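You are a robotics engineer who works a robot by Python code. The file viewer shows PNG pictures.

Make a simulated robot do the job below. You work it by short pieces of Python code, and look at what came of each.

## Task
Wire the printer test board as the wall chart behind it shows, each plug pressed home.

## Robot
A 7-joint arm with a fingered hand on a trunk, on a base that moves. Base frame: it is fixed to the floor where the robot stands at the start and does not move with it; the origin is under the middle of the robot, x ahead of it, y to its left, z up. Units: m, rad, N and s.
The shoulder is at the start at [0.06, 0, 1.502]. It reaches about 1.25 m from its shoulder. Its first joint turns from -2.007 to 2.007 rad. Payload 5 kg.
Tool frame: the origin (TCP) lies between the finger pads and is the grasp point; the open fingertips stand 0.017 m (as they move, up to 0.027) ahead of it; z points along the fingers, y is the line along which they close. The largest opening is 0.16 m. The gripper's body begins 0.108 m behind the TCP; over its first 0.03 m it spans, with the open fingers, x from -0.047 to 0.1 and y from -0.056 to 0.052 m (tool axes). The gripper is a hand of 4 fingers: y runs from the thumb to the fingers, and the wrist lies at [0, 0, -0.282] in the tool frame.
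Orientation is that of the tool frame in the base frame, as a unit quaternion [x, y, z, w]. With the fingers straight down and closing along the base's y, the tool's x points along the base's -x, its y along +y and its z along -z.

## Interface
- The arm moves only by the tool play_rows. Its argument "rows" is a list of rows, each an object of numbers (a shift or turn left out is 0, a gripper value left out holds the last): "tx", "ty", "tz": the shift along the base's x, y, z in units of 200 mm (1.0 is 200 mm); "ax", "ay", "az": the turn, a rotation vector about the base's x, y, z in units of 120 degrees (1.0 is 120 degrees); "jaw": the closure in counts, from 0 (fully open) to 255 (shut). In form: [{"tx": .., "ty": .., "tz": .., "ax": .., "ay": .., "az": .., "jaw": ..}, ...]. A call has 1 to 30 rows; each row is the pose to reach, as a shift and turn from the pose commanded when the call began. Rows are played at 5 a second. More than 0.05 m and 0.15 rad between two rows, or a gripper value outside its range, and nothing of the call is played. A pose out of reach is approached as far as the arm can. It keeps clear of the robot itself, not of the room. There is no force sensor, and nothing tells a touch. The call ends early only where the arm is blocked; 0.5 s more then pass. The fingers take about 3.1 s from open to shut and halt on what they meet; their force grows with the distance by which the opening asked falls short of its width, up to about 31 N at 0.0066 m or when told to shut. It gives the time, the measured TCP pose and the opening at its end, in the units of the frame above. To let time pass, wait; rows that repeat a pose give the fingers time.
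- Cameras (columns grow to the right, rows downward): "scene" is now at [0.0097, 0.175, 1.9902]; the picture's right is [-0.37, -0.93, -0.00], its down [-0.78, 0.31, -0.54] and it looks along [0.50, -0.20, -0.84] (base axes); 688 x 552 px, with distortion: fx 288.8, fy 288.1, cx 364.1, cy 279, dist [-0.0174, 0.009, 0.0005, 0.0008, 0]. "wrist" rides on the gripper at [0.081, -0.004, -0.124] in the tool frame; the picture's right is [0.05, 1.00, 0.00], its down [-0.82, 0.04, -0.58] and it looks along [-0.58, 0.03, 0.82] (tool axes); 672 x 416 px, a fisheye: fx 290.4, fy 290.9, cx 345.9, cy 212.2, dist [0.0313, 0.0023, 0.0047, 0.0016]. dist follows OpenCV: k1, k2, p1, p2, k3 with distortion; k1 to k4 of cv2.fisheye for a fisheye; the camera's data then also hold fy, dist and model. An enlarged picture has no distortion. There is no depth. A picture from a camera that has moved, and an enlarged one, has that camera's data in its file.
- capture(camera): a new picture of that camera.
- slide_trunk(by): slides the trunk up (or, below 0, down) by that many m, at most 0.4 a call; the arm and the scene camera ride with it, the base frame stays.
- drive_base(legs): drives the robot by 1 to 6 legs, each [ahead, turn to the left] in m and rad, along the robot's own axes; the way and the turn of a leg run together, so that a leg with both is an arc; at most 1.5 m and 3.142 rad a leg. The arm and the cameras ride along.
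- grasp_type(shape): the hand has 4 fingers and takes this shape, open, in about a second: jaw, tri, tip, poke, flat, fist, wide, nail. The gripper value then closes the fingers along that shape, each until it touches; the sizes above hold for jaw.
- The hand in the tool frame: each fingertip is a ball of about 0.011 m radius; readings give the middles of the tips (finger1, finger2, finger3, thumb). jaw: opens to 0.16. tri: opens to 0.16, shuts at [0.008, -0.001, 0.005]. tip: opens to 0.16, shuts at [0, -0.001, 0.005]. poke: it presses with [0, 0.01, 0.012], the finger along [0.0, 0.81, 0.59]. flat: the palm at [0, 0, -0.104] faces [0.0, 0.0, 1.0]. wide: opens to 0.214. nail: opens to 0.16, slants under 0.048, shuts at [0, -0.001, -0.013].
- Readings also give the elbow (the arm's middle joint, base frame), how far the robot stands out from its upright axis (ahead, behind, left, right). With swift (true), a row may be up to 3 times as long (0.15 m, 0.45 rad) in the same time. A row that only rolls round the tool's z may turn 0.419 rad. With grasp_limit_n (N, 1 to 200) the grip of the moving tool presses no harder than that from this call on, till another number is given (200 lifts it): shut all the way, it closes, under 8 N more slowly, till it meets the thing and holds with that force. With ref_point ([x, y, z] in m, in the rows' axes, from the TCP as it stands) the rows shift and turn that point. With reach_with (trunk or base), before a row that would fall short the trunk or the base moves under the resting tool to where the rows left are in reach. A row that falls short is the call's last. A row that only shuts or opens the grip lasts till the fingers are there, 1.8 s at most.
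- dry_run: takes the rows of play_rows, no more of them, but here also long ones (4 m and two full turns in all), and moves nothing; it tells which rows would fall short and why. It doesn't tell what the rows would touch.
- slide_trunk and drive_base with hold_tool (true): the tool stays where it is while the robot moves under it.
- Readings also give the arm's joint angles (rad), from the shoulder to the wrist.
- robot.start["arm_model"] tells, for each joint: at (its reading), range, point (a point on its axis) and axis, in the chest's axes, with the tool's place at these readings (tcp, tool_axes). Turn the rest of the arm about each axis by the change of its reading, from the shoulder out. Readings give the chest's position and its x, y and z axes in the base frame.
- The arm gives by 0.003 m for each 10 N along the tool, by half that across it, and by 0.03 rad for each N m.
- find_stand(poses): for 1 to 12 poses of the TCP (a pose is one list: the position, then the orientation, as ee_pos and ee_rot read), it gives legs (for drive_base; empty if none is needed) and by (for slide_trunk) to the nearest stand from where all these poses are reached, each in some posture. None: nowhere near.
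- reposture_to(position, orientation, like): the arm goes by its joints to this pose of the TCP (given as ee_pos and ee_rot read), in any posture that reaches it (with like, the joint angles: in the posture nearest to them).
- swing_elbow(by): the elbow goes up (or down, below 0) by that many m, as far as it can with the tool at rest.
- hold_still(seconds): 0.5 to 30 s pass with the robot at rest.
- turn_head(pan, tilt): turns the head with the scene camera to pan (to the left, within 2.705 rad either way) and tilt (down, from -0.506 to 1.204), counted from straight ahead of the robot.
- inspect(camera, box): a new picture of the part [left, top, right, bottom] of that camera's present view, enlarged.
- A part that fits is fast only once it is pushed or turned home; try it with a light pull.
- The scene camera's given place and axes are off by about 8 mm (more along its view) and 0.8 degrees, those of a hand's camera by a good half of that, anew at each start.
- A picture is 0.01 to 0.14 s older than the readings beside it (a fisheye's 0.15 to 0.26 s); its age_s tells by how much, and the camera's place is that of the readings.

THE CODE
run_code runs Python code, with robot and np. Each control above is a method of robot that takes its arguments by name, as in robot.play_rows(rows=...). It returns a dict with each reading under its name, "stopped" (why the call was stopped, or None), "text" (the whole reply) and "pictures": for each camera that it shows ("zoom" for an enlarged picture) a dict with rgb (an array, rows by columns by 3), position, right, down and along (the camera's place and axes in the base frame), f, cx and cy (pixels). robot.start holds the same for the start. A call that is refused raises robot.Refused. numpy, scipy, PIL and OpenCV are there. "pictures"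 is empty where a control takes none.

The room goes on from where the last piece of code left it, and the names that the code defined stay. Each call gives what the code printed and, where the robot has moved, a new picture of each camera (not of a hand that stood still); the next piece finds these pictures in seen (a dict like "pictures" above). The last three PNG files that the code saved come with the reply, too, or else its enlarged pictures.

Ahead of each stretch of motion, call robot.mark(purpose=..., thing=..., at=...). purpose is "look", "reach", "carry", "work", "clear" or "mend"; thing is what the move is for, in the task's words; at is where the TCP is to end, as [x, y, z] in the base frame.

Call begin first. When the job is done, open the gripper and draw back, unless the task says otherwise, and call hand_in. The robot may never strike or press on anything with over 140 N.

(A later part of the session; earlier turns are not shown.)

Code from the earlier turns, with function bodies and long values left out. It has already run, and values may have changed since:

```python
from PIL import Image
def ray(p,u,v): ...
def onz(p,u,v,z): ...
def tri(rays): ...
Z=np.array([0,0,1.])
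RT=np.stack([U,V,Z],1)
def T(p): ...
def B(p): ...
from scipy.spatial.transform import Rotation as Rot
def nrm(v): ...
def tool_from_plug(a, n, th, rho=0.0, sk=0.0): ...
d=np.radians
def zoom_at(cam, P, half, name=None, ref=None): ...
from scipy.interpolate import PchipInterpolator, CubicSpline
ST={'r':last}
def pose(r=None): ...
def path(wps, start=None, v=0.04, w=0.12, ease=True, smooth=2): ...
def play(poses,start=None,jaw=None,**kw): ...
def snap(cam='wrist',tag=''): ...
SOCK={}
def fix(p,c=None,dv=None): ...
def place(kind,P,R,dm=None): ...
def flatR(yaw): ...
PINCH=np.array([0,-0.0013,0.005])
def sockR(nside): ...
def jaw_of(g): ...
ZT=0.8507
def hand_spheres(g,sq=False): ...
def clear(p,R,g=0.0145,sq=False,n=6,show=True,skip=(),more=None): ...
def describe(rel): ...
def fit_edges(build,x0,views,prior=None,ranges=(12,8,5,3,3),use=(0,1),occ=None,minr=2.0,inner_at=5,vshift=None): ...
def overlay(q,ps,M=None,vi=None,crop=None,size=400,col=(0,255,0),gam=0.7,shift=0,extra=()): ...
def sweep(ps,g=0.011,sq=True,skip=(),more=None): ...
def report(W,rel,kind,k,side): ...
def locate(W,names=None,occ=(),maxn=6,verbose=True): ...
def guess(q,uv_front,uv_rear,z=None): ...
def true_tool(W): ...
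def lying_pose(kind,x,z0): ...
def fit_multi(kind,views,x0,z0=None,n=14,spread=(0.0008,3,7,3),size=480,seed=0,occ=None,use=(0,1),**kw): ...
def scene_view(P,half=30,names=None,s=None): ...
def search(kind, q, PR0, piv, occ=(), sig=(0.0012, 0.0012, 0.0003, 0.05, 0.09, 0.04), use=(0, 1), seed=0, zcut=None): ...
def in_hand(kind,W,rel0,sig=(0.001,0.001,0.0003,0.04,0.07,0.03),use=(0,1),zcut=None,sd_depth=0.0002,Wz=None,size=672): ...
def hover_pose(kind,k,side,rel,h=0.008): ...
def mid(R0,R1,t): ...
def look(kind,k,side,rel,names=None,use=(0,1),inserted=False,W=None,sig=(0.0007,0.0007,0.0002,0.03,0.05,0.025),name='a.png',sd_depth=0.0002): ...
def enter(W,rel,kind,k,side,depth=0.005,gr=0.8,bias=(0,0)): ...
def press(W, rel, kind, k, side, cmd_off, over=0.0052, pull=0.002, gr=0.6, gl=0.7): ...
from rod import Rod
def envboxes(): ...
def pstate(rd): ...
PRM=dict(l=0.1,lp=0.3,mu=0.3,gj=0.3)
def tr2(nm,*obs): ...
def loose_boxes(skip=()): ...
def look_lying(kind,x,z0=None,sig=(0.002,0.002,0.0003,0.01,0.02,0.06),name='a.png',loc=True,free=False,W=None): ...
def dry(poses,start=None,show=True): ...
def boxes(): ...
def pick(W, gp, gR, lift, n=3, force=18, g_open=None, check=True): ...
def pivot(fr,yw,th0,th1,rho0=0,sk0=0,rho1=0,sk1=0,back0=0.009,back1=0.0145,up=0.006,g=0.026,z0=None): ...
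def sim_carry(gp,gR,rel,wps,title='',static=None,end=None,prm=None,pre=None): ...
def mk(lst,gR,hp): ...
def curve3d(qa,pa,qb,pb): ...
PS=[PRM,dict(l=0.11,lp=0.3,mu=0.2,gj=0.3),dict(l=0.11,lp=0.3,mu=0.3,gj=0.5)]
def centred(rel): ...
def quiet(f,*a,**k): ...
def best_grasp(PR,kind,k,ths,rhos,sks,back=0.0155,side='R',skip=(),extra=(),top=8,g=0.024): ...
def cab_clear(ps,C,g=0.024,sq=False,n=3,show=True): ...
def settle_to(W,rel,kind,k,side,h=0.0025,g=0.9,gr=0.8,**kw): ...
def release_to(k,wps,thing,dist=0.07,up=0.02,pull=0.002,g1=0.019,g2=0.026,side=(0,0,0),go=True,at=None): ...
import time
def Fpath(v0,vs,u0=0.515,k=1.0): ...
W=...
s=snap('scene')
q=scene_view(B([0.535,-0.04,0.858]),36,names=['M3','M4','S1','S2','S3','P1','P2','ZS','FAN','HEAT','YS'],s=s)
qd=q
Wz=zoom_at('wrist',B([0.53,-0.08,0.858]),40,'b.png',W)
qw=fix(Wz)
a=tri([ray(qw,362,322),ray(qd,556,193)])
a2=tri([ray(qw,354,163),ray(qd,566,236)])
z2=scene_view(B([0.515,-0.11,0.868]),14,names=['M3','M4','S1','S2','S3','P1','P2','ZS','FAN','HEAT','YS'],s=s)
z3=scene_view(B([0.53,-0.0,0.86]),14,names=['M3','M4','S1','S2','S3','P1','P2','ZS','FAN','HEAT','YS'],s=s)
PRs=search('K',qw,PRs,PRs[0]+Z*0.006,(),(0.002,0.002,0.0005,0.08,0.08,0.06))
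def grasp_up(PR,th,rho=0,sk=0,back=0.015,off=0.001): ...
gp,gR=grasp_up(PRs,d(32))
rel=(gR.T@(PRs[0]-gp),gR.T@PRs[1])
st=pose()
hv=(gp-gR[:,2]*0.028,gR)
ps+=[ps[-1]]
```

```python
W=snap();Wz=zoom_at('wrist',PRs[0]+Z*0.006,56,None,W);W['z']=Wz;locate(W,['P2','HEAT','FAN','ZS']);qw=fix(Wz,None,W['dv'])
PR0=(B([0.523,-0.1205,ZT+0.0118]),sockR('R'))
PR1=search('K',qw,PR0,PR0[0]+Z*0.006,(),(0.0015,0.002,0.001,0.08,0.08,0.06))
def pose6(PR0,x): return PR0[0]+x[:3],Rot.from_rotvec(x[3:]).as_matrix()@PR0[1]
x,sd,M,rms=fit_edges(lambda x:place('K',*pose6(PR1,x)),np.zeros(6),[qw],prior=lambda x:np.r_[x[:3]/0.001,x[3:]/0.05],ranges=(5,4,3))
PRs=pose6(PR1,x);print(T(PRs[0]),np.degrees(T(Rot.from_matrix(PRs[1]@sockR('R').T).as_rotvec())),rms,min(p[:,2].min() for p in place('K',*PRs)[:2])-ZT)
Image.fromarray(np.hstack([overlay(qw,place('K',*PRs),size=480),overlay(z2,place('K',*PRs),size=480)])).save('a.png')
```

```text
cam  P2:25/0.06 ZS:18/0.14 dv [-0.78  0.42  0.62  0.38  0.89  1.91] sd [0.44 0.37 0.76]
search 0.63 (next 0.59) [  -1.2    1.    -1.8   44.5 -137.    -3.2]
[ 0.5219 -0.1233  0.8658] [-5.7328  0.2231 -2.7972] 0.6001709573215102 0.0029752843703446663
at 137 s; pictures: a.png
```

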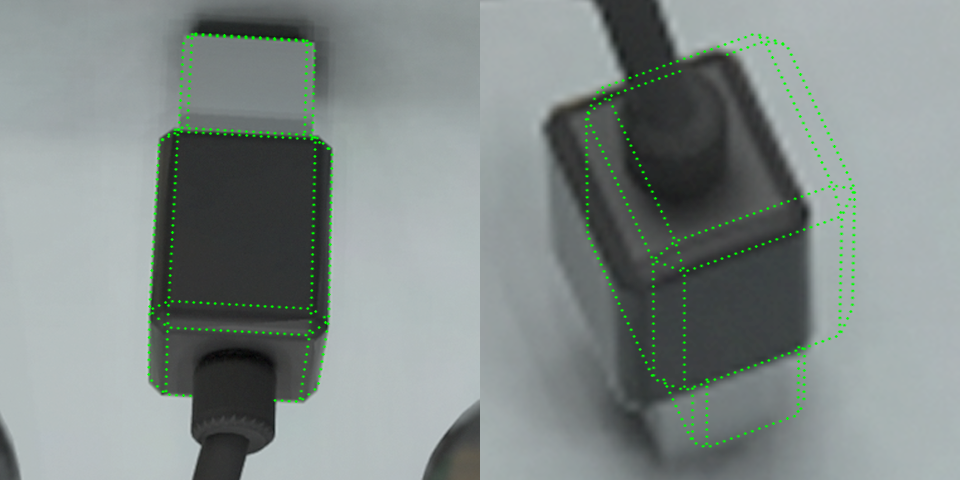

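```python
los=nrm(PRs[0]-qw['position']);PRs2=(PRs[0]+los*0.003,PRs[1]);print(T(PRs2[0]))
gp,gR=grasp_up(PRs2,d(33),back=0.0145,off=0.0008);rel=(gR.T@(PRs2[0]-gp),gR.T@PRs2[1])
clear(gp,gR,0.03,False,3,more=loose_boxes());clear(gp,gR,0.011,True,3,more=loose_boxes())
hp=hover_pose('K','M4','R',rel,0.008);st=true_tool(W)
wps=[(gp+B([0.005,0.005,0.035]),gR),(B([0.585,-0.06,0.965]),mid(gR,hp[1],0.5)),(B([0.632,0.025,0.975]),hp[1]),(hp[0]+B([0,-0.012,0.022]),hp[1]),hp]
lift=path(wps,(gp,gR),v=0.035);lift+=[lift[-1]];sweep(lift,0.011,True)
dn=[(st[0]+(gp-st[0])*f,mid(st[1],gR,min(1,f*1.3))) for f in(0.4,0.8,1.0)]
ps=dn+[(gp,gR)]*2+lift;jw=[jaw_of(0.03)]*3+[255]*(2+len(lift))
if dry(ps,st):
    play(ps[:5],st,jw[:5],grasp_limit_n=18)
    if ST['r']['opening']>0.006:
        robot.mark(purpose='carry',thing='Z MOTOR lead plug',at=list(hp[0]))
        play(ps[5:],ps[4],255,grasp_limit_n=18)
        W,rel=look('K','M4','R',centred(rel),names=['S1','S2','S3','M4','FM','XS'],sig=(0.0015,0.0015,0.0005,0.05,0.1,0.05))
```

```text
[ 0.522  -0.121   0.8638]
   [(15.6, 'thtip', 'table'), (16.0, 'f2tip', 'table'), (17.5, 'thd', 'board')]
   [(4.2, 'f1tip', 'table'), (15.6, 'thtip', 'table'), (16.0, 'f2tip', 'table')]
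  min clearance [((19.8, 'f1tip', 'table'), 0), ((22.9, 'thtip', 'M4'), 10), ((22.9, 'thtip', 'M4'), 11)]
t 140.0 stop None uvz [ 0.5204 -0.1223  0.8806] gap 0.0101 q [1.695, 1.628, 1.293, 2.33, -1.412, 1.115, -2.536] elbow [ 0.13 -0.5   1.22] chest z 1.2546
 err mm [-0.2  0.3 -2.2] rot [ 0.002   0.0032 -0.0067]
Traceback (most recent call last):
  File "code129", line 11, in <module>
    if ST['r']['opening']>0.006:
       ~~~~~~~^^^^^^^^^^^
KeyError: 'opening'
at 140 s; pictures: scene, wrist
```

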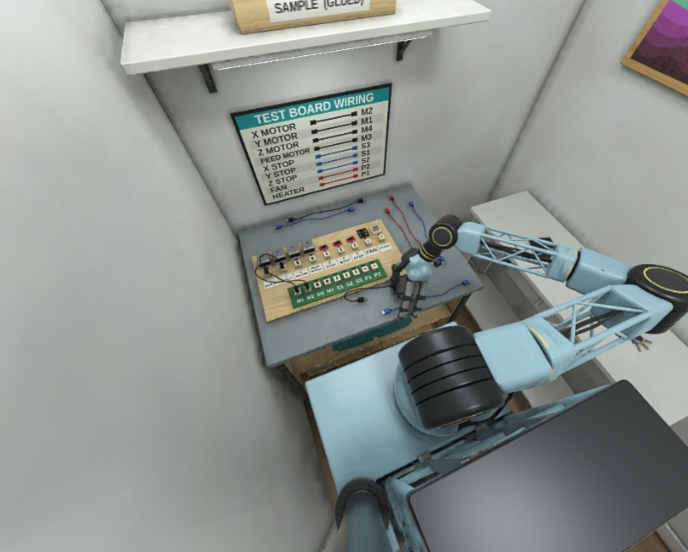

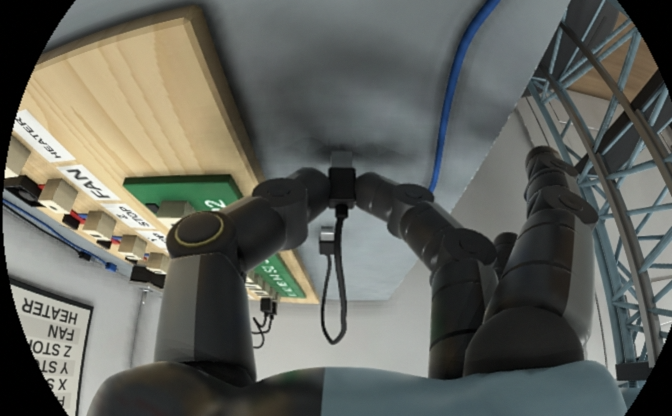

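```python
print([k for k in ST['r']]);st=ST['cmd']
W=snap();rel,im=in_hand('K',W,centred(rel),sig=(0.0015,0.0015,0.0005,0.05,0.1,0.05));Image.fromarray(im).save('b.png')
hp=hover_pose('K','M4','R',rel,0.008)
wps=[(gp+B([0.005,0.005,0.035]),gR),(B([0.585,-0.06,0.965]),mid(gR,hp[1],0.5)),(B([0.632,0.025,0.975]),hp[1]),(hp[0]+B([0,-0.012,0.022]),hp[1]),hp]
ps=path(wps,st,v=0.035);ps+=[ps[-1]];sweep(ps,0.011,True)
if dry(ps,st):
    robot.mark(purpose='carry',thing='Z MOTOR lead plug',at=list(hp[0]))
    play(ps,st,255,grasp_limit_n=18)
    W,rel=look('K','M4','R',rel,names=['S1','S2','S3','M4','FM','XS'])
```

```text
['stopped', 'text', 'clock', 'ee_pos', 'ee_rot', 'finger_gap', 'shape', 'fingertips', 'joint angles', 'elbow', "joints allow a turn about the tool's z of", 'trunk travel left (down, up)', 'robot x, y, heading', 'stands out', 'chest position', 'chest axes', 'head pan, tilt', 'pictures']
search 0.63 (next 0.56) [ -2.6   1.2  -0.6  13.7 -51.2  46.2]
d [ 0.06  0.01 -0.11  7.73 -3.45  3.87] depth -0.13 rms 0.54 n 208
 theta 36.2 rho 1.3 skew 2.8  pinch in plug mm [-11.8   0.1   1.2] tip in tool [12.64 -2.4  24.28]
  min clearance [((19.3, 'thtip', 'M4'), 10), ((19.3, 'thtip', 'M4'), 11), ((19.9, 'f1tip', 'table'), 0)]
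t 142.7 stop None uvz [0.638  0.0816 0.9199] gap 0.01 q [1.204, 1.667, 1.393, 2.187, -1.312, 1.0, -2.288] elbow [ 0.37 -0.45  1.2 ] chest z 1.252
 err mm [-0.5 -1.7 -3.2] rot [0.0018 0.0006 0.0017]
search 0.61 (next -) [ 0.1 -0.1 -0.2  8.   0.4 -2.5]
d [  0.04   0.01  -0.1    4.27 -10.19   1.08] depth -0.11 rms 0.64 n 217
 theta 36.7 rho 2.0 skew 2.7  pinch in plug mm [-11.7  -0.1   0.9] tip in tool [13.06 -2.51 23.95]
cam  S1:30/0.05 S2:31/0.04 M4:20/0.07 FM:25/0.06 XS:30/0.08 dv [-0.15  0.82  1.59 -2.08 -0.1   1.59] sd [0.15 0.17 0.15]
tip - socket mm [-0.85 -1.68  4.61] front [-0.82 -1.59 16.43] rot err deg [-0.44  0.13 -0.58]
at 144 s; pictures: scene, wrist, b.png, a.png
```

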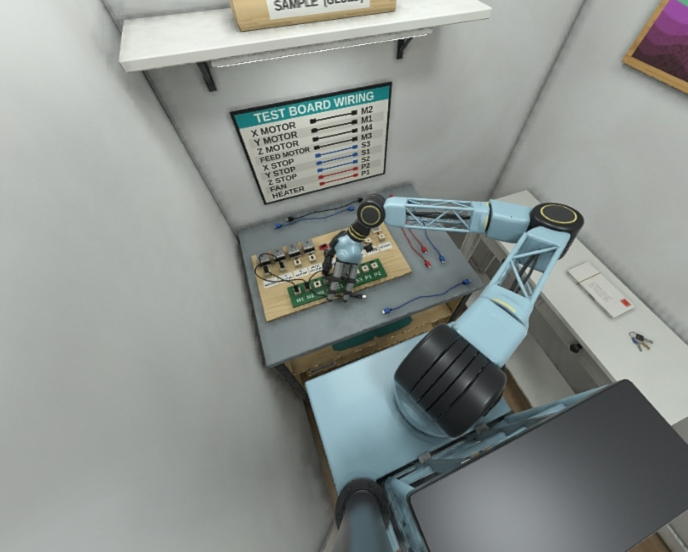

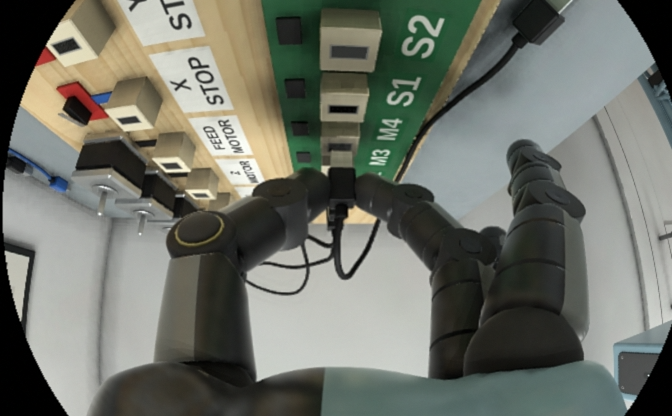

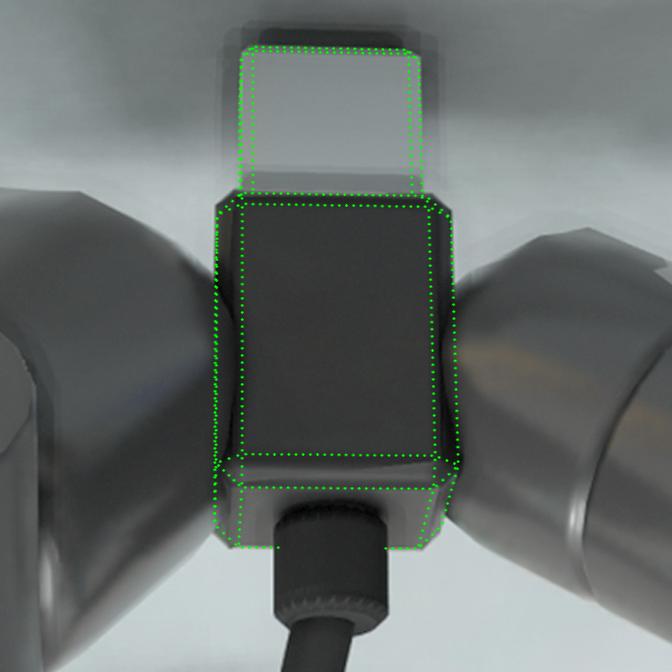

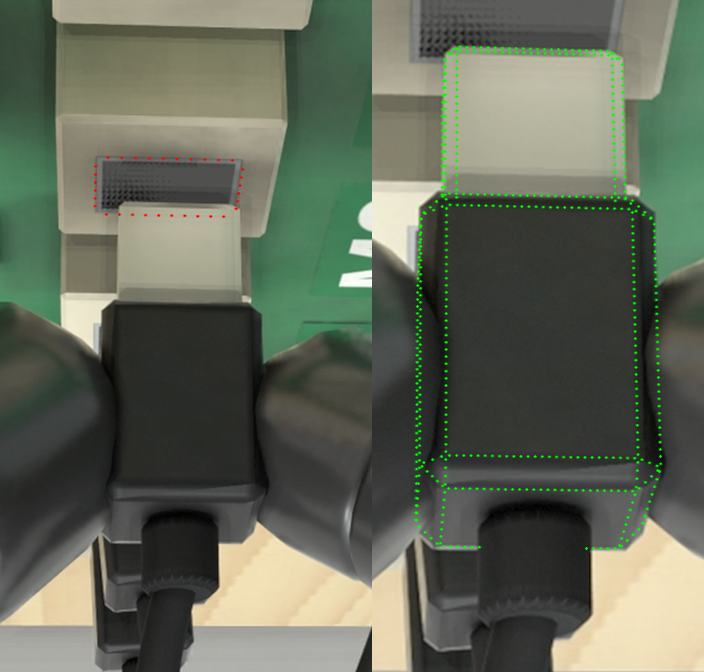

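```python
robot.mark(purpose='work',thing='M4 plug',at=list(hover_pose('K','M4','R',rel,-0.0118)[0]))
r=enter(W,rel,'K','M4','R',bias=(0,-0.0002))
W,rel2=look('K','M4','R',rel,names=['S1','S2','FM','XS'],inserted=True);report(W,rel,'K','M4','R')
```

```text
tip - socket mm [-0.85 -1.68  4.61] front [-0.82 -1.59 16.43] rot err deg [-0.44  0.13 -0.58]
t 145.0 stop None uvz [0.6397 0.085  0.9117] gap 0.01 q [1.203, 1.677, 1.381, 2.18, -1.318, 0.991, -2.306] elbow [ 0.37 -0.45  1.19] chest z 1.2521
search 0.75 (next -) [ -0.    0.   -0.    0.8 -25.7   2. ]
d [ -0.08   0.08   0.11 -24.89  -3.54  -8.19] depth 0.13 rms 0.38 n 115
 theta 38.4 rho 0.7 skew 2.3  pinch in plug mm [-11.7   0.    1. ] tip in tool [13.52 -2.22 23.63]
cam  S1:31/0.06 S2:32/0.07 FM:22/0.07 XS:31/0.07 dv [ 0.08 -0.39  0.6  -0.51  1.49  1.84] sd [0.17 0.16 0.18]
tip - socket mm [-0.16 -0.19 -1.96] front [-0.11  0.16  9.87] rot err deg [-1.7   0.22  1.25]
tip - socket mm [ 0.13  0.39 -1.95] front [0.09 0.39 9.88] rot err deg [-0.03 -0.16 -0.12]
at 145 s; pictures: scene, wrist, a.png
```

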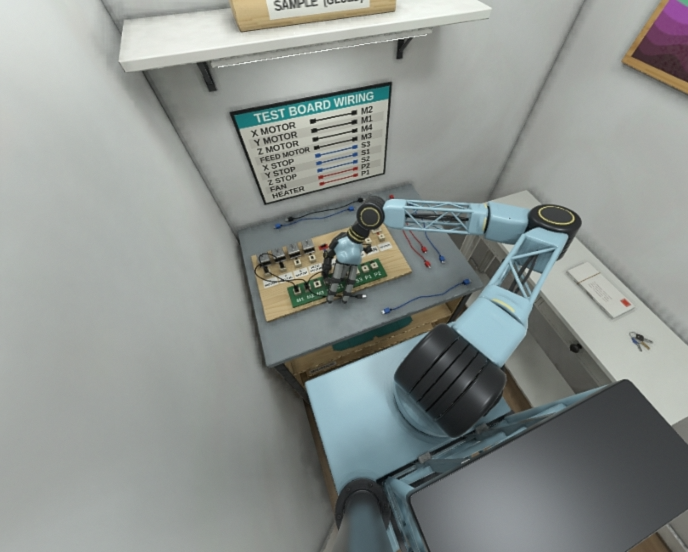

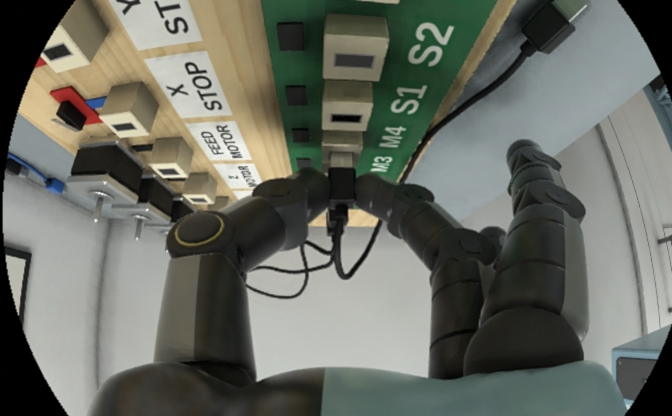

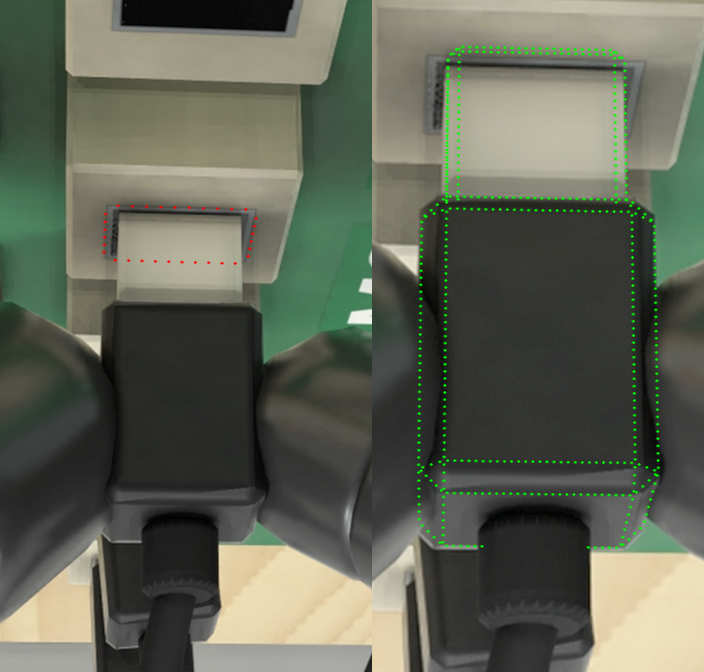

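```python
r=press(W,rel2,'K','M4','R',0.0002)
W,rel3=look('K','M4','R',rel2,names=['S1','S2','FM','XS'],inserted=True);print(W['rd']['fingertips'])
```

```text
tip - socket mm [-0.16 -0.19 -1.96] front [-0.11  0.16  9.87] rot err deg [-1.7   0.22  1.25]
t 146.7 stop None uvz [0.6387 0.0838 0.9025] gap 0.0106 q [1.215, 1.698, 1.363, 2.176, -1.33, 0.976, -2.311] elbow [ 0.36 -0.45  1.18] chest z 1.252
search 0.63 (next -) [-0.2  0.  -0.3  7.   9.2 -3.6]
d [-0.17  0.08  0.11 -2.65  0.7   3.95] depth 0.18 rms 0.54 n 107
 theta 37.8 rho 1.0 skew 2.4  pinch in plug mm [-11.4   0.1   1. ] tip in tool [13.17 -2.12 23.56]
cam  S1:32/0.03 S2:31/0.08 FM:29/0.10 XS:27/0.08 dv [-0.03 -0.78  1.38 -1.98  1.25  2.7 ] sd [0.16 0.15 0.2 ]
tip - socket mm [ -0.4   -0.07 -12.33] front [-0.32 -0.05 -0.5 ] rot err deg [-0.09  0.41  0.06]
[[0.0294, 0.099, 0.0029], [-0.0005, 0.0141, 0.0059], [-0.03, 0.095, 0.0056], [-0.0002, -0.018, 0.0027]]
at 147 s; pictures: scene, wrist, a.png
```

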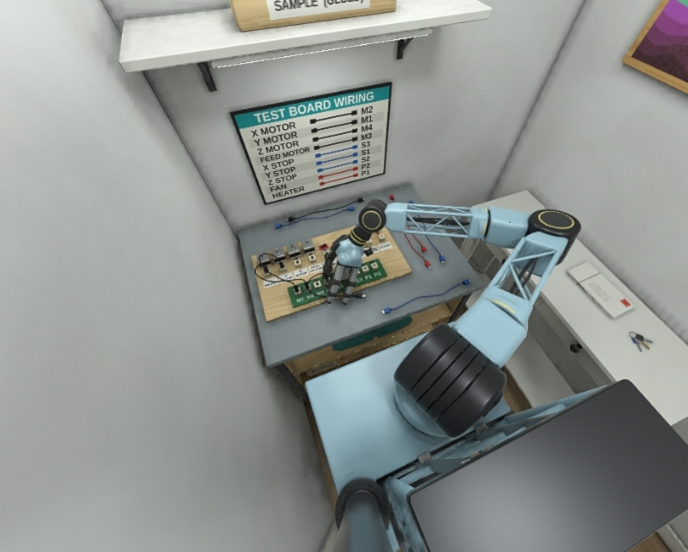

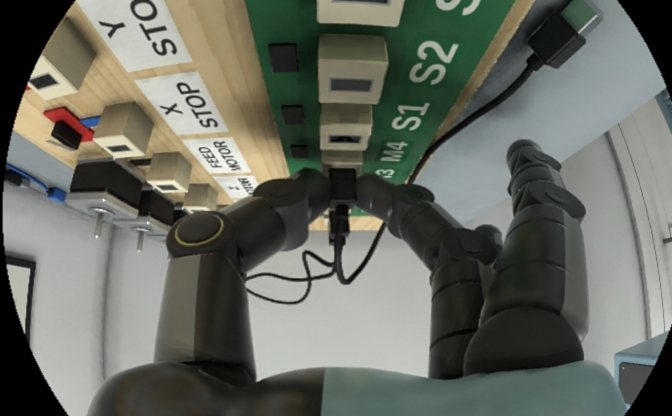

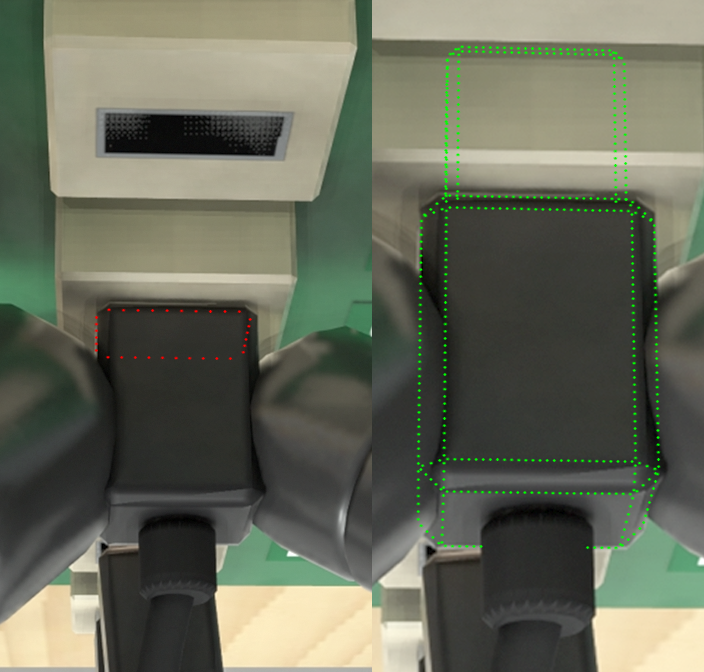

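```python
r=release_to('M4',[],'',dist=0.07,up=0.02,pull=0.0025,g1=0.021)
W=snap();s=snap('scene');NM=['M3','S3','P1','P2','ZS','FAN','HEAT','YS','ZM','FM']
q=scene_view(B([0.52,-0.015,0.858]),16,names=NM,s=s);Image.fromarray(q['rgb']).save('a.png')
z=zoom_at('scene',B([0.60,0.06,0.89]),55,'b.png',fix(s))
```

```text
min clearance [((16.8, 'f2tip', 'bootM4'), 0), ((37.6, 'thtip', 'bootM4'), 1), ((55.5, 'thtip', 'bootM4'), 2)]
  wrist max z near shelf None max u 0.654 max v -0.089
8 rows True
t 148.6 stop None uvz [0.6421 0.0411 0.9771] gap 0.0265 q [1.286, 1.632, 1.497, 2.18, -1.176, 1.079, -2.365] elbow [ 0.33 -0.46  1.22] chest z 1.2497
 err mm [ 0.3  0.1 -0.7] rot [-0.0017 -0.0011 -0.0017]
scene ['M3', 'S3', 'P2', 'ZM', 'FM'] [ 0.03 -0.07 -0.09  0.13  0.18  0.06]
at 149 s; pictures: scene, wrist, a.png, b.png
```

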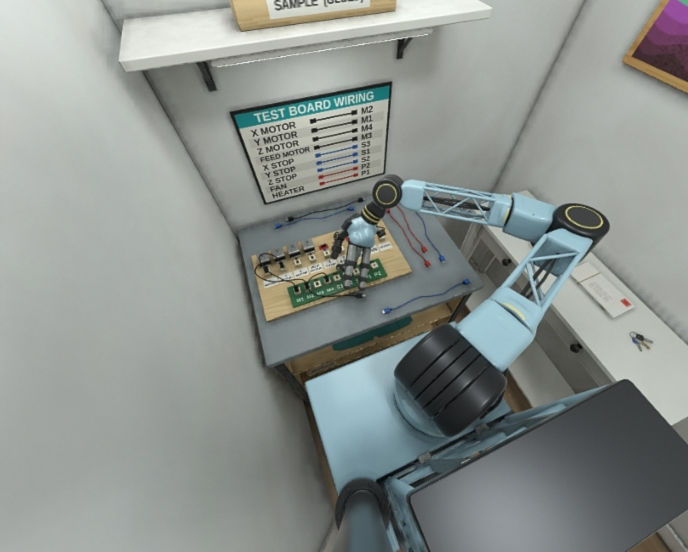

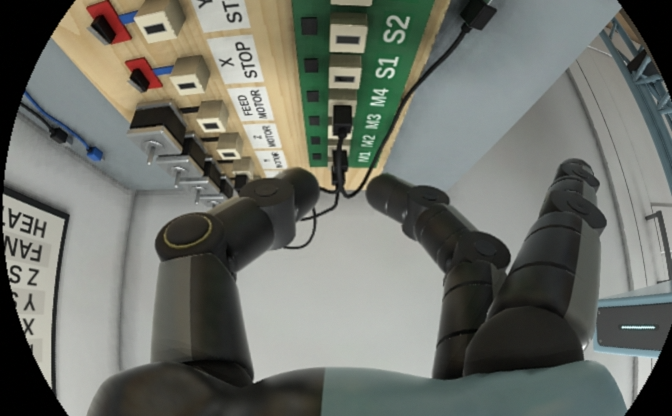

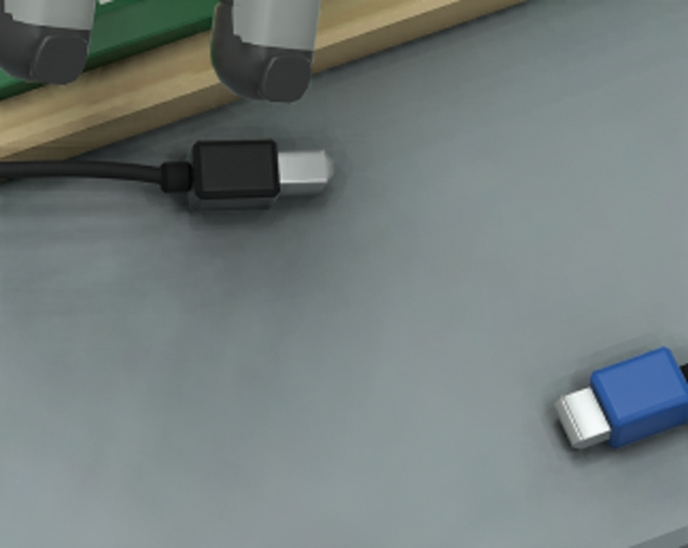

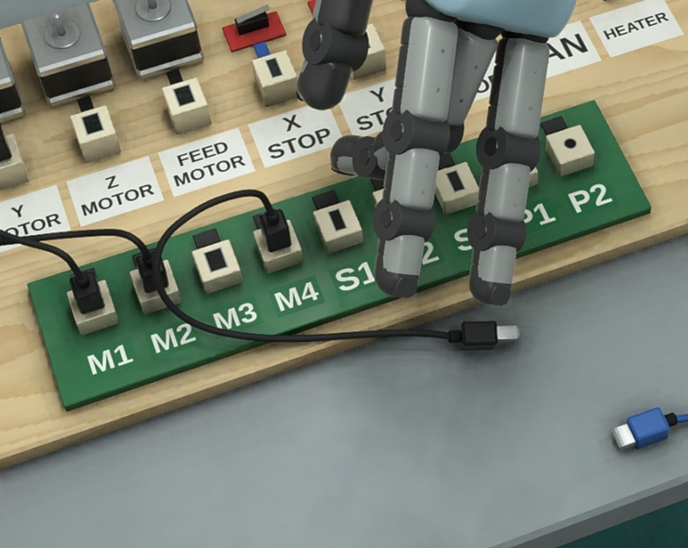

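```python
fr,yw=guess(q,(278,170),(194,170));print(fr,np.degrees(yw))
locate(W,['S1','S2','XS','YS','FM'])
Wz=zoom_at('wrist',B([fr[0],fr[1]+0.005,0.858]),28,'b.png',W);qw=fix(Wz,None,W['dv'])
q2=scene_view(B([fr[0],fr[1]+0.004,0.858]),10,names=NM,s=s);ims=[]
for ro in(0,45,90,-45):
    x,PR,im=fit_multi('K',[q2],[fr[0],fr[1],0,yw,d(3),d(ro)],n=8,spread=(0.0008,3,6,12),size=340,sig=(0.01,0.00005,0.2,0.3));ims.append(im)
Image.fromarray(np.hstack(ims)).save('a.png')
```

```text
[ 0.5479 -0.0095] -112.20784348968455
cam  S1:30/0.10 S2:30/0.09 XS:26/0.02 YS:25/0.05 FM:26/0.09 dv [ 0.45 -0.29  0.76 -1.7   1.47 -0.02] sd [0.25 0.18 0.17]
scene ['M3', 'S3', 'P2', 'ZM', 'FM'] [ 0.03 -0.07 -0.08  0.12  0.18  0.06]
scores [(443, [-109.0, 8.0, 4.0]), (410, [-109.0, 6.0, -6.0]), (408, [-109.0, 6.0, -5.0]), (408, [-109.0, 6.0, -4.0])]
front [ 0.5494 -0.0092  0.8579] yaw,pitch,roll [-108.6    7.7    4. ] lift 0.0
scores [(355, [-107.0, 7.0, 33.0]), (350, [-112.0, 2.0, 38.0]), (344, [-111.0, 0.0, 38.0]), (344, [-111.0, 0.0, 38.0])]
front [ 0.5504 -0.0096  0.8596] yaw,pitch,roll [-106.7    7.    32.5] lift 0.0
scores [(450, [-106.0, 8.0, 108.0]), (449, [-106.0, 8.0, 108.0]), (396, [-109.0, 8.0, 85.0]), (390, [-111.0, 2.0, 76.0])]
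front [ 0.5503 -0.0093  0.8592] yaw,pitch,roll [-105.9    7.7  107.8] lift -0.0
scores [(433, [-110.0, 4.0, -11.0]), (410, [-109.0, 6.0, -5.0]), (352, [-112.0, 8.0, -11.0]), (342, [-110.0, 1.0, -27.0])]
front [ 0.5488 -0.0094  0.8587] yaw,pitch,roll [-109.9    3.7  -10.6] lift -0.0
at 149 s; pictures: b.png, a.png
```

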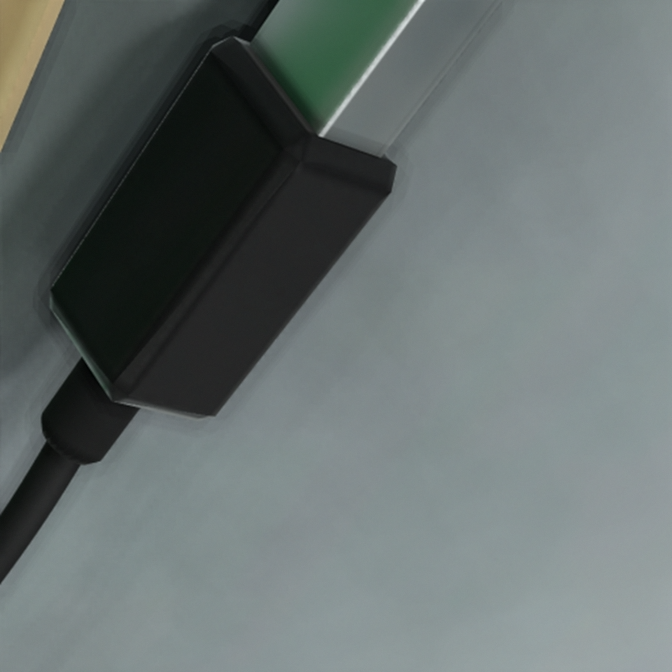

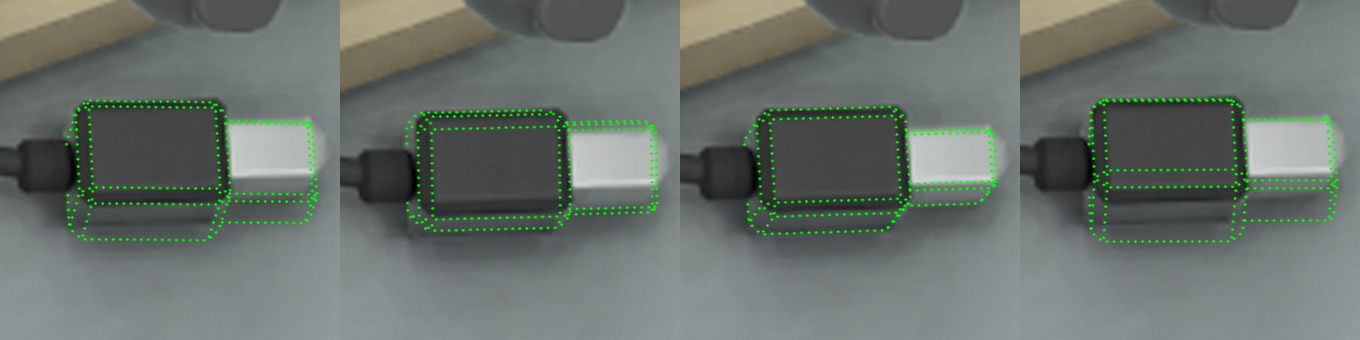

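```python
x,PR,im=fit_multi('K',[q2,qw],[0.5503,-0.0093,0,d(-108),d(5),d(108)],n=8,spread=(0.0008,3,6,8),size=420,sig=(0.01,0.0003,0.2,0.3));Image.fromarray(im).save('b.png');xK1=x
wz=zoom_at('wrist',B([0.59,0.06,0.90]),110,'a.png',W)
import rod;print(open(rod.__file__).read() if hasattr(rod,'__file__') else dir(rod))
```

```text
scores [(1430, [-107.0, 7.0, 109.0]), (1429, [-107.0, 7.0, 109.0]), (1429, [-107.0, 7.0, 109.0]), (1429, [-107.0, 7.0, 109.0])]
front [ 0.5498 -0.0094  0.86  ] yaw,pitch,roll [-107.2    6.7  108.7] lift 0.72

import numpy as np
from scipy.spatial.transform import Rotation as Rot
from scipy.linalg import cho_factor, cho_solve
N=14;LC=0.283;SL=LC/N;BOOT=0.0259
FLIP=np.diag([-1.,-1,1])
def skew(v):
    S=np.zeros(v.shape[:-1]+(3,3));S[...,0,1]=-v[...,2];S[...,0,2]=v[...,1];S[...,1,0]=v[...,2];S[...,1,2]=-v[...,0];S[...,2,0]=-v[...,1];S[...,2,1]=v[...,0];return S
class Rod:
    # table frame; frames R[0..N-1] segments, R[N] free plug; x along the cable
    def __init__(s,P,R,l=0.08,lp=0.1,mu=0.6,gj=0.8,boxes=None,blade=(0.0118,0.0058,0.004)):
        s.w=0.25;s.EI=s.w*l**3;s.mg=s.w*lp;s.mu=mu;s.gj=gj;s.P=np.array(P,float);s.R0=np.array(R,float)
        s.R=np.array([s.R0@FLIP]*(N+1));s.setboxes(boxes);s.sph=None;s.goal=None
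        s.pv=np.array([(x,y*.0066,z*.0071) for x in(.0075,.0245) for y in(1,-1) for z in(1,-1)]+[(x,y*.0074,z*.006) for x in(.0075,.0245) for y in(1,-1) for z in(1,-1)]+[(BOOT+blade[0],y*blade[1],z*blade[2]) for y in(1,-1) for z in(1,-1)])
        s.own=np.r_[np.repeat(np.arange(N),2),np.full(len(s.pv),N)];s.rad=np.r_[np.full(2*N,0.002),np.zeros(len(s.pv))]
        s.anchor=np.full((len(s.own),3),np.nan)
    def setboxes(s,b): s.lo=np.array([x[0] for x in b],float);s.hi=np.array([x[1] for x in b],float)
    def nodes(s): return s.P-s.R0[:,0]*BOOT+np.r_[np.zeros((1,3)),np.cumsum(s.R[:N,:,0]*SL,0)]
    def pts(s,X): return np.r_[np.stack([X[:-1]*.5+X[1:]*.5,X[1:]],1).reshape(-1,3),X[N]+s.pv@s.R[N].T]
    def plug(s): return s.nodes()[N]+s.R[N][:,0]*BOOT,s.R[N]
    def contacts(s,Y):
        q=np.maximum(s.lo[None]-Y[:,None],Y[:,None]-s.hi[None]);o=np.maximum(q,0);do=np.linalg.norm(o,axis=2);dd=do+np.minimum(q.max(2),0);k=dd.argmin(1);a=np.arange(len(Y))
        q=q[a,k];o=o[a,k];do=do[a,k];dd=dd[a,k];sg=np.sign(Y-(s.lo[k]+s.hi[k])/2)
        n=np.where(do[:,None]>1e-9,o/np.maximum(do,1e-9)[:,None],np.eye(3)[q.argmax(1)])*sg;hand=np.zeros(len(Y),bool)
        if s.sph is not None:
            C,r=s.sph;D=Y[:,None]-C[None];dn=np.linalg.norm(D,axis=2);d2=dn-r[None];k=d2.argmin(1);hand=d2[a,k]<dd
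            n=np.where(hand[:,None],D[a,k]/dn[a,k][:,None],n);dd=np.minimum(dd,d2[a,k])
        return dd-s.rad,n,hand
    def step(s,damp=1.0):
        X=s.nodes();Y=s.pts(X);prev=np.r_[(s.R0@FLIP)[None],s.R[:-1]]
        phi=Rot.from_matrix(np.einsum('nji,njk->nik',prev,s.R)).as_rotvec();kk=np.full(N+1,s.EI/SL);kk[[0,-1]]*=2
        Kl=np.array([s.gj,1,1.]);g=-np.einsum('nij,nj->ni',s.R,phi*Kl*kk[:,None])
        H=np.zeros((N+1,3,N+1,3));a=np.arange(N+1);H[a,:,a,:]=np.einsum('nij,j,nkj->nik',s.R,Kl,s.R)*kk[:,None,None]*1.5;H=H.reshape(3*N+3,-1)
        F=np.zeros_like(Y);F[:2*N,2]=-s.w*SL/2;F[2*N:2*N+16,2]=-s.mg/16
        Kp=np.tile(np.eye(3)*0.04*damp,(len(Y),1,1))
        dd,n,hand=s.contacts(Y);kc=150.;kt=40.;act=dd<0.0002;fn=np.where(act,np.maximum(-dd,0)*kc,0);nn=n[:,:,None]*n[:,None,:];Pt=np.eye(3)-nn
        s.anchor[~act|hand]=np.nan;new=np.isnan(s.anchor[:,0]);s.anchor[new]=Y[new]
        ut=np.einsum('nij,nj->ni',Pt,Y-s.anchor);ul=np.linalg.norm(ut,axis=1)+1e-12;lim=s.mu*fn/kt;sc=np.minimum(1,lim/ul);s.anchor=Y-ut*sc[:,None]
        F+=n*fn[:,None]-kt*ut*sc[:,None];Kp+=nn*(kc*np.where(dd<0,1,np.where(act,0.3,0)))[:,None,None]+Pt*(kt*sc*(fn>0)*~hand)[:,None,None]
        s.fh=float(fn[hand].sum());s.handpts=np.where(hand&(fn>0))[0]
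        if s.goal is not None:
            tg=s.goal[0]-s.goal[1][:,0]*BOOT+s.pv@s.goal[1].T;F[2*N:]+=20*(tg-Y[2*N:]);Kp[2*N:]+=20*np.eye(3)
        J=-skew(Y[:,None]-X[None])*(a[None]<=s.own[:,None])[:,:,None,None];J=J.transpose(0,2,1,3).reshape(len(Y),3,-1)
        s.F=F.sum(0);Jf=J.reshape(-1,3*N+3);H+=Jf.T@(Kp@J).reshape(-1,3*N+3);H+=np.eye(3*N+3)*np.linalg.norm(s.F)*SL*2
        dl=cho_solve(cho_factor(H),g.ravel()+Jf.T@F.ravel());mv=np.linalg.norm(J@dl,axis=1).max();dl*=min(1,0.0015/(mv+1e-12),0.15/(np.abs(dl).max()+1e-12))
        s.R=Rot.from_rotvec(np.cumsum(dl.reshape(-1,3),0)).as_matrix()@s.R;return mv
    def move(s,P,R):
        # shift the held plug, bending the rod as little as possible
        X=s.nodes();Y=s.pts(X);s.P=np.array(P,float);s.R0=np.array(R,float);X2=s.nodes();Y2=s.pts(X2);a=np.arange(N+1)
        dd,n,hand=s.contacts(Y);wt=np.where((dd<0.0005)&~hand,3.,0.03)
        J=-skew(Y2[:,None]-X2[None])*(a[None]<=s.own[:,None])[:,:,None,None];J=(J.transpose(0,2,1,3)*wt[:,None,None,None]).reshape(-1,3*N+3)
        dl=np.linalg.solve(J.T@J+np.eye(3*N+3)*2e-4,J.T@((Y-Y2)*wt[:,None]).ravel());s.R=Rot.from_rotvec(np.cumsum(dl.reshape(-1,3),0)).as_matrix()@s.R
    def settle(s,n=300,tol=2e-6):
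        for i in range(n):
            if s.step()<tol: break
at 149 s; pictures: b.png, a.png
```

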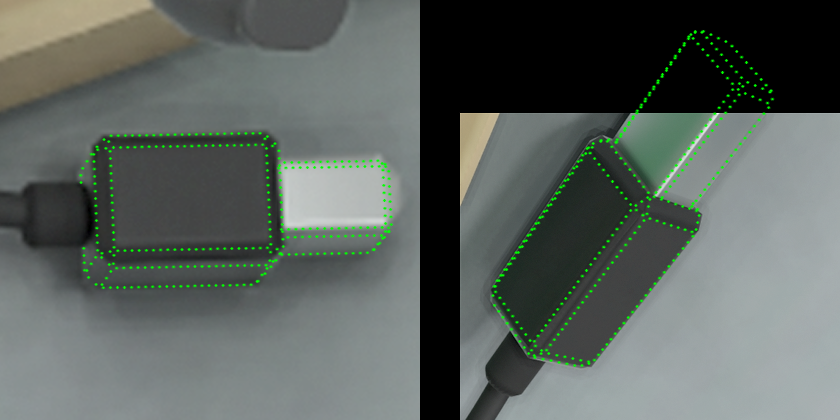

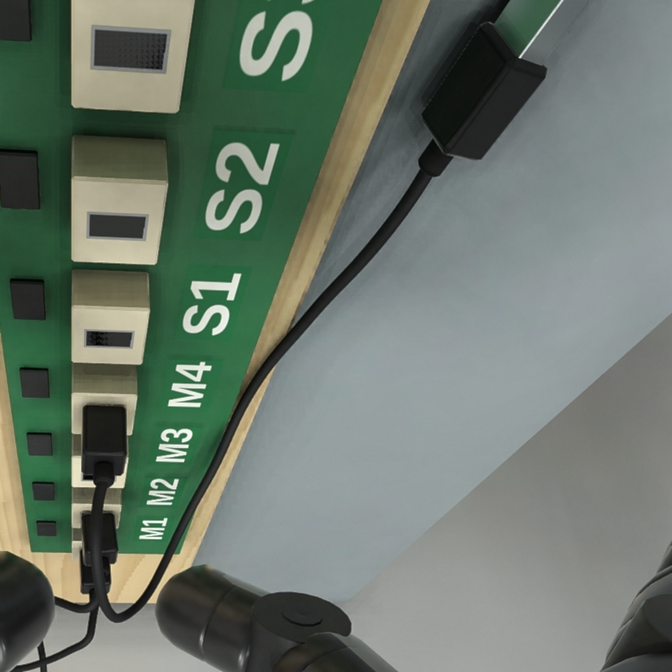

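```python
qs=fix(z);qwz=fix(wz,None,W['dv'])
pa=[(255,192),(215,198),(180,220),(158,255),(162,295),(195,325),(250,338),(320,337),(390,333),(447,334)]
pb=np.array([(104,482),(97,520),(98,570),(106,608),(122,619),(150,595),(182,525),(215,460),(250,388),(295,333),(350,274),(395,218),(425,172)])
C1=curve3d(qs,pa,qwz,pb);print(np.round(C1,4))
print(PRM,PS)
```

```text
[[0.6417 0.094  0.9358 0.0923]
 [0.6378 0.1161 0.9479 0.0045]
 [0.6344 0.1372 0.9436 0.0153]
 [0.6398 0.1534 0.91   0.1217]
 [0.6375 0.1578 0.8732 0.0585]
 [0.6006 0.1469 0.8921 0.0258]
 [0.5904 0.1205 0.8761 0.2702]
 [0.5815 0.0837 0.8673 0.0938]
 [0.5686 0.047  0.8687 0.2009]
 [0.5582 0.0168 0.8641 0.0266]]
{'l': 0.1, 'lp': 0.3, 'mu': 0.3, 'gj': 0.3} [{'l': 0.1, 'lp': 0.3, 'mu': 0.3, 'gj': 0.3}, {'l': 0.11, 'lp': 0.3, 'mu': 0.2, 'gj': 0.3}, {'l': 0.11, 'lp': 0.3, 'mu': 0.3, 'gj': 0.5}]
at 149 s; pictures: none, as the robot has not moved
```

```python
import copy
PRf=lying_pose('K',xK1,ZT);print(np.round(RT.T@PRf[1],2))
def loop_rod(prm):
    R0=RT.T@sockR('R');rd=Rod(SOCK['M4'],R0,boxes=[b for b in envboxes()],**prm)
    pts=np.array([SOCK['M4']+[0,0,0.0259],[0.6417,0.094,0.9358],[0.6378,0.116,0.948],[0.6344,0.137,0.9436],[0.622,0.154,0.922],[0.6006,0.147,0.892],[0.5904,0.1205,0.8761],[0.5815,0.0837,0.869],[0.5686,0.047,0.8687],[0.5582,0.0168,0.8641]])
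    sl=np.r_[0,np.cumsum(np.linalg.norm(np.diff(pts,axis=0),axis=1))];cs=CubicSpline(sl,pts);X=cs(np.linspace(0,sl[-1],15));R=R0@rod.FLIP;Rs=[]
    for t in list(np.diff(X,axis=0))+[RT.T@PRf[1][:,0]]:
        t=nrm(t);ax=np.cross(R[:,0],t);R=Rot.from_rotvec(nrm(ax)*np.arccos(np.clip(R[:,0]@t,-1,1))).as_matrix()@R;Rs.append(R)
    rd.R=np.array(Rs);print('len %.3f'%sl[-1],'free-twist wide axis',np.round(Rs[-1][:,1],2));return rd
for prm in PS:
    rd=loop_rod(prm);rd.settle(800);print(pstate(rd),np.round(rd.plug()[1][:,1],2))
```

```text
[[-0.29 -0.34 -0.89]
 [-0.95 -0.01  0.32]
 [-0.12  0.94 -0.32]]
len 0.281 free-twist wide axis [-0.27 -0.04  0.96]
front [ 0.555 -0.007  0.858] yaw -63 pitch 5 wide-tilt 85 apex 0.962 [ 0.04 -0.07  1.  ]
len 0.281 free-twist wide axis [-0.27 -0.04  0.96]
front [ 0.535 -0.015  0.858] yaw -65 pitch 11 wide-tilt 78 apex 0.966 [ 0.12 -0.16  0.98]
len 0.281 free-twist wide axis [-0.27 -0.04  0.96]
front [ 0.557 -0.005  0.857] yaw -47 pitch 15 wide-tilt 1 apex 0.971 [0.74 0.68 0.02]
at 149 s; pictures: none, as the robot has not moved
```

```python
def rollof(R): return np.degrees(np.arctan2(R[2,1],R[2,2]))
def sweep_poses(u1=0.503,v1=0.004,g=0.034,th0=58,th1=44,yaw=-103):
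    out=[];c=np.array([0.5527,0.0005])
    thumb=np.array([0,-g/2-0.0139,0.0042])
    for (u,v,zz,th) in[(0.572,0.0,0.895,th0),(0.572,-0.002,0.8805,th0),(0.563,-0.001,0.875,th0),(0.552,0.0,0.869,th0*0.7+th1*0.3),(0.54,0.001,0.866,(th0+th1)/2),(u1+0.0215,v1,0.8655,th1)]:
        R=tool_from_plug(flatR(d(yaw))[:,0],Z,d(th),d(2),0);out.append((B([u,v,zz])-R@thumb,R))
    return out
sp=sweep_poses();sweep(sp,0.034,False,more=loose_boxes())
def hand_all(p,R,g):
    nm,c,r=hand_spheres(g,False);return T(p+c@R.T),r
t0=time.time()
for prm in[dict(l=0.1,lp=0.3,mu=0.6,gj=0.8),dict(l=0.1,lp=0.15,mu=0.9,gj=0.8),dict(l=0.09,lp=0.3,mu=0.4,gj=0.5),dict(l=0.085,lp=0.12,mu=0.6,gj=0.8)]:
    rd=loop_rod(prm);rd.goal=(T(PRf[0]),RT.T@PRf[1]);rd.R[-1]=rd.R[-1]
    if rd.R[-1][:,1]@rd.goal[1][:,1]<0: rd.goal=(rd.goal[0],rd.goal[1]@np.diag([1,-1,-1.]))
    rd.settle(200);rd.goal=None;rd.settle(400);print(prm,'\n  start',pstate(rd),'roll %.0f'%rollof(rd.plug()[1]))
    dense=path(sp[1:],sp[0],v=0.001,w=0.01,ease=False)
    for p,R in dense:
        rd.sph=hand_all(p,R,0.034)
        for _ in range(8): rd.step()
    rd.settle(300);print('  end  ',pstate(rd),'roll %.0f'%rollof(rd.plug()[1]),'hand F %.2f'%rd.fh)
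print(time.time()-t0)
```

```text
min clearance [((2.1, 'thtip', 'table'), 5), ((2.2, 'thtip', 'board'), 1), ((2.6, 'thtip', 'table'), 4)]
len 0.281 free-twist wide axis [-0.27 -0.04  0.96]
{'l': 0.1, 'lp': 0.3, 'mu': 0.6, 'gj': 0.8} 
  start front [ 0.565 -0.005  0.857] yaw -51 pitch 9 wide-tilt 4 apex 0.966 roll 4
  end   front [ 0.563 -0.004  0.858] yaw -67 pitch -0 wide-tilt 1 apex 0.953 roll 1 hand F 0.04
len 0.281 free-twist wide axis [-0.27 -0.04  0.96]
{'l': 0.1, 'lp': 0.15, 'mu': 0.9, 'gj': 0.8} 
  start front [ 0.565 -0.006  0.858] yaw -51 pitch 13 wide-tilt 7 apex 0.968 roll 7
  end   front [ 0.553 -0.009  0.86 ] yaw -74 pitch -1 wide-tilt 64 apex 0.953 roll 64 hand F 0.03
len 0.281 free-twist wide axis [-0.27 -0.04  0.96]
{'l': 0.09, 'lp': 0.3, 'mu': 0.4, 'gj': 0.5} 
  start front [ 0.556 -0.008  0.858] yaw -75 pitch -0 wide-tilt 90 apex 0.956 roll 90
  end   front [ 0.526 -0.005  0.867] yaw -72 pitch -17 wide-tilt 49 apex 0.948 roll 128 hand F 0.99
len 0.281 free-twist wide axis [-0.27 -0.04  0.96]
{'l': 0.085, 'lp': 0.12, 'mu': 0.6, 'gj': 0.8} 
  start front [ 0.56  -0.009  0.858] yaw -72 pitch -2 wide-tilt 87 apex 0.953 roll 88
  end   front [ 0.526 -0.005  0.868] yaw -73 pitch -20 wide-tilt 49 apex 0.948 roll 126 hand F 1.00
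10.459642171859741
at 149 s; pictures: none, as the robot has not moved
```

```python
C1g=C1[[0,1,2,5,6,7,8,9]];C1g=np.insert(C1g,3,[0.622,0.154,0.922,0],0)
sp=sweep_poses(th0=60,th1=48);cab_clear(sp,C1g,0.034,n=6)
st=pose();ps=path([(B([0.585,0.0,0.965]),mid(st[1],sp[0][1],0.6)),(sp[0][0]+Z*0.025,sp[0][1]),sp[0]],st);ps+=[ps[-1]]
sweep(ps,0.034,False,more=loose_boxes());cab_clear(ps,C1g,0.034);print(len(ps))
if dry(ps+sp[1:],st):
    robot.mark(purpose='mend',thing='free plug of the Z MOTOR lead, too near the board',at=list(sp[-1][0]))
    play(ps,st,jaw_of(0.034))
    W,x,PR=look_lying('K',xK1,sig=(0.002,0.002,0.0005,0.08,0.06,0.06))
```

```text
cable [(np.float64(0.0), 4, 'thdip', [0.559, 0.019, 0.866]), (np.float64(3.2), 3, 'thd', [0.558, 0.017, 0.864]), (np.float64(6.3), 2, 'thtip', [0.558, 0.017, 0.864]), (np.float64(7.6), 5, 'thdip', [0.558, 0.017, 0.864]), (np.float64(13.4), 1, 'thtip', [0.558, 0.017, 0.864]), (np.float64(22.7), 0, 'thtip', [0.559, 0.019, 0.866])]
  min clearance [((16.2, 'thtip', 'board'), 12), ((16.2, 'thtip', 'board'), 13), ((27.5, 'thtip', 'pcb'), 11)]
  cable [(np.float64(22.7), 12, 'thtip', [0.559, 0.019, 0.866]), (np.float64(22.7), 13, 'thtip', [0.559, 0.019, 0.866]), (np.float64(33.4), 11, 'thtip', [0.56, 0.022, 0.867])]
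14
t 151.7 stop None uvz [0.544  0.0127 0.8969] gap 0.035 q [0.604, 1.234, 1.08, 2.306, -1.457, 1.487, -1.344] elbow [ 0.57 -0.24  1.4 ] chest z 1.2521
 err mm [ 1.5  3.8 -2.8] rot [-0.0012  0.001   0.0008]
cam  S3:27/0.05 P1:19/0.11 P2:16/0.05 YS:18/0.27 XS:27/0.06 ZS:24/0.21 dv [ 0.09 -1.06  0.23  0.49  0.55  0.84] sd [0.11 0.22 0.23]
search 0.64 (next -) [ -0.1  -0.2   0.2 -38.6   8.8 -21. ]
search 0.64 (next -) [-0.  -0.   0.2 -0.8 -1.4 -3.1]
plug front [ 0.5501 -0.0094  0.8595] yaw,pitch,roll [-106.4    7.9  106.6] lift mm 0.4
at 152 s; pictures: scene, wrist, a.png
```

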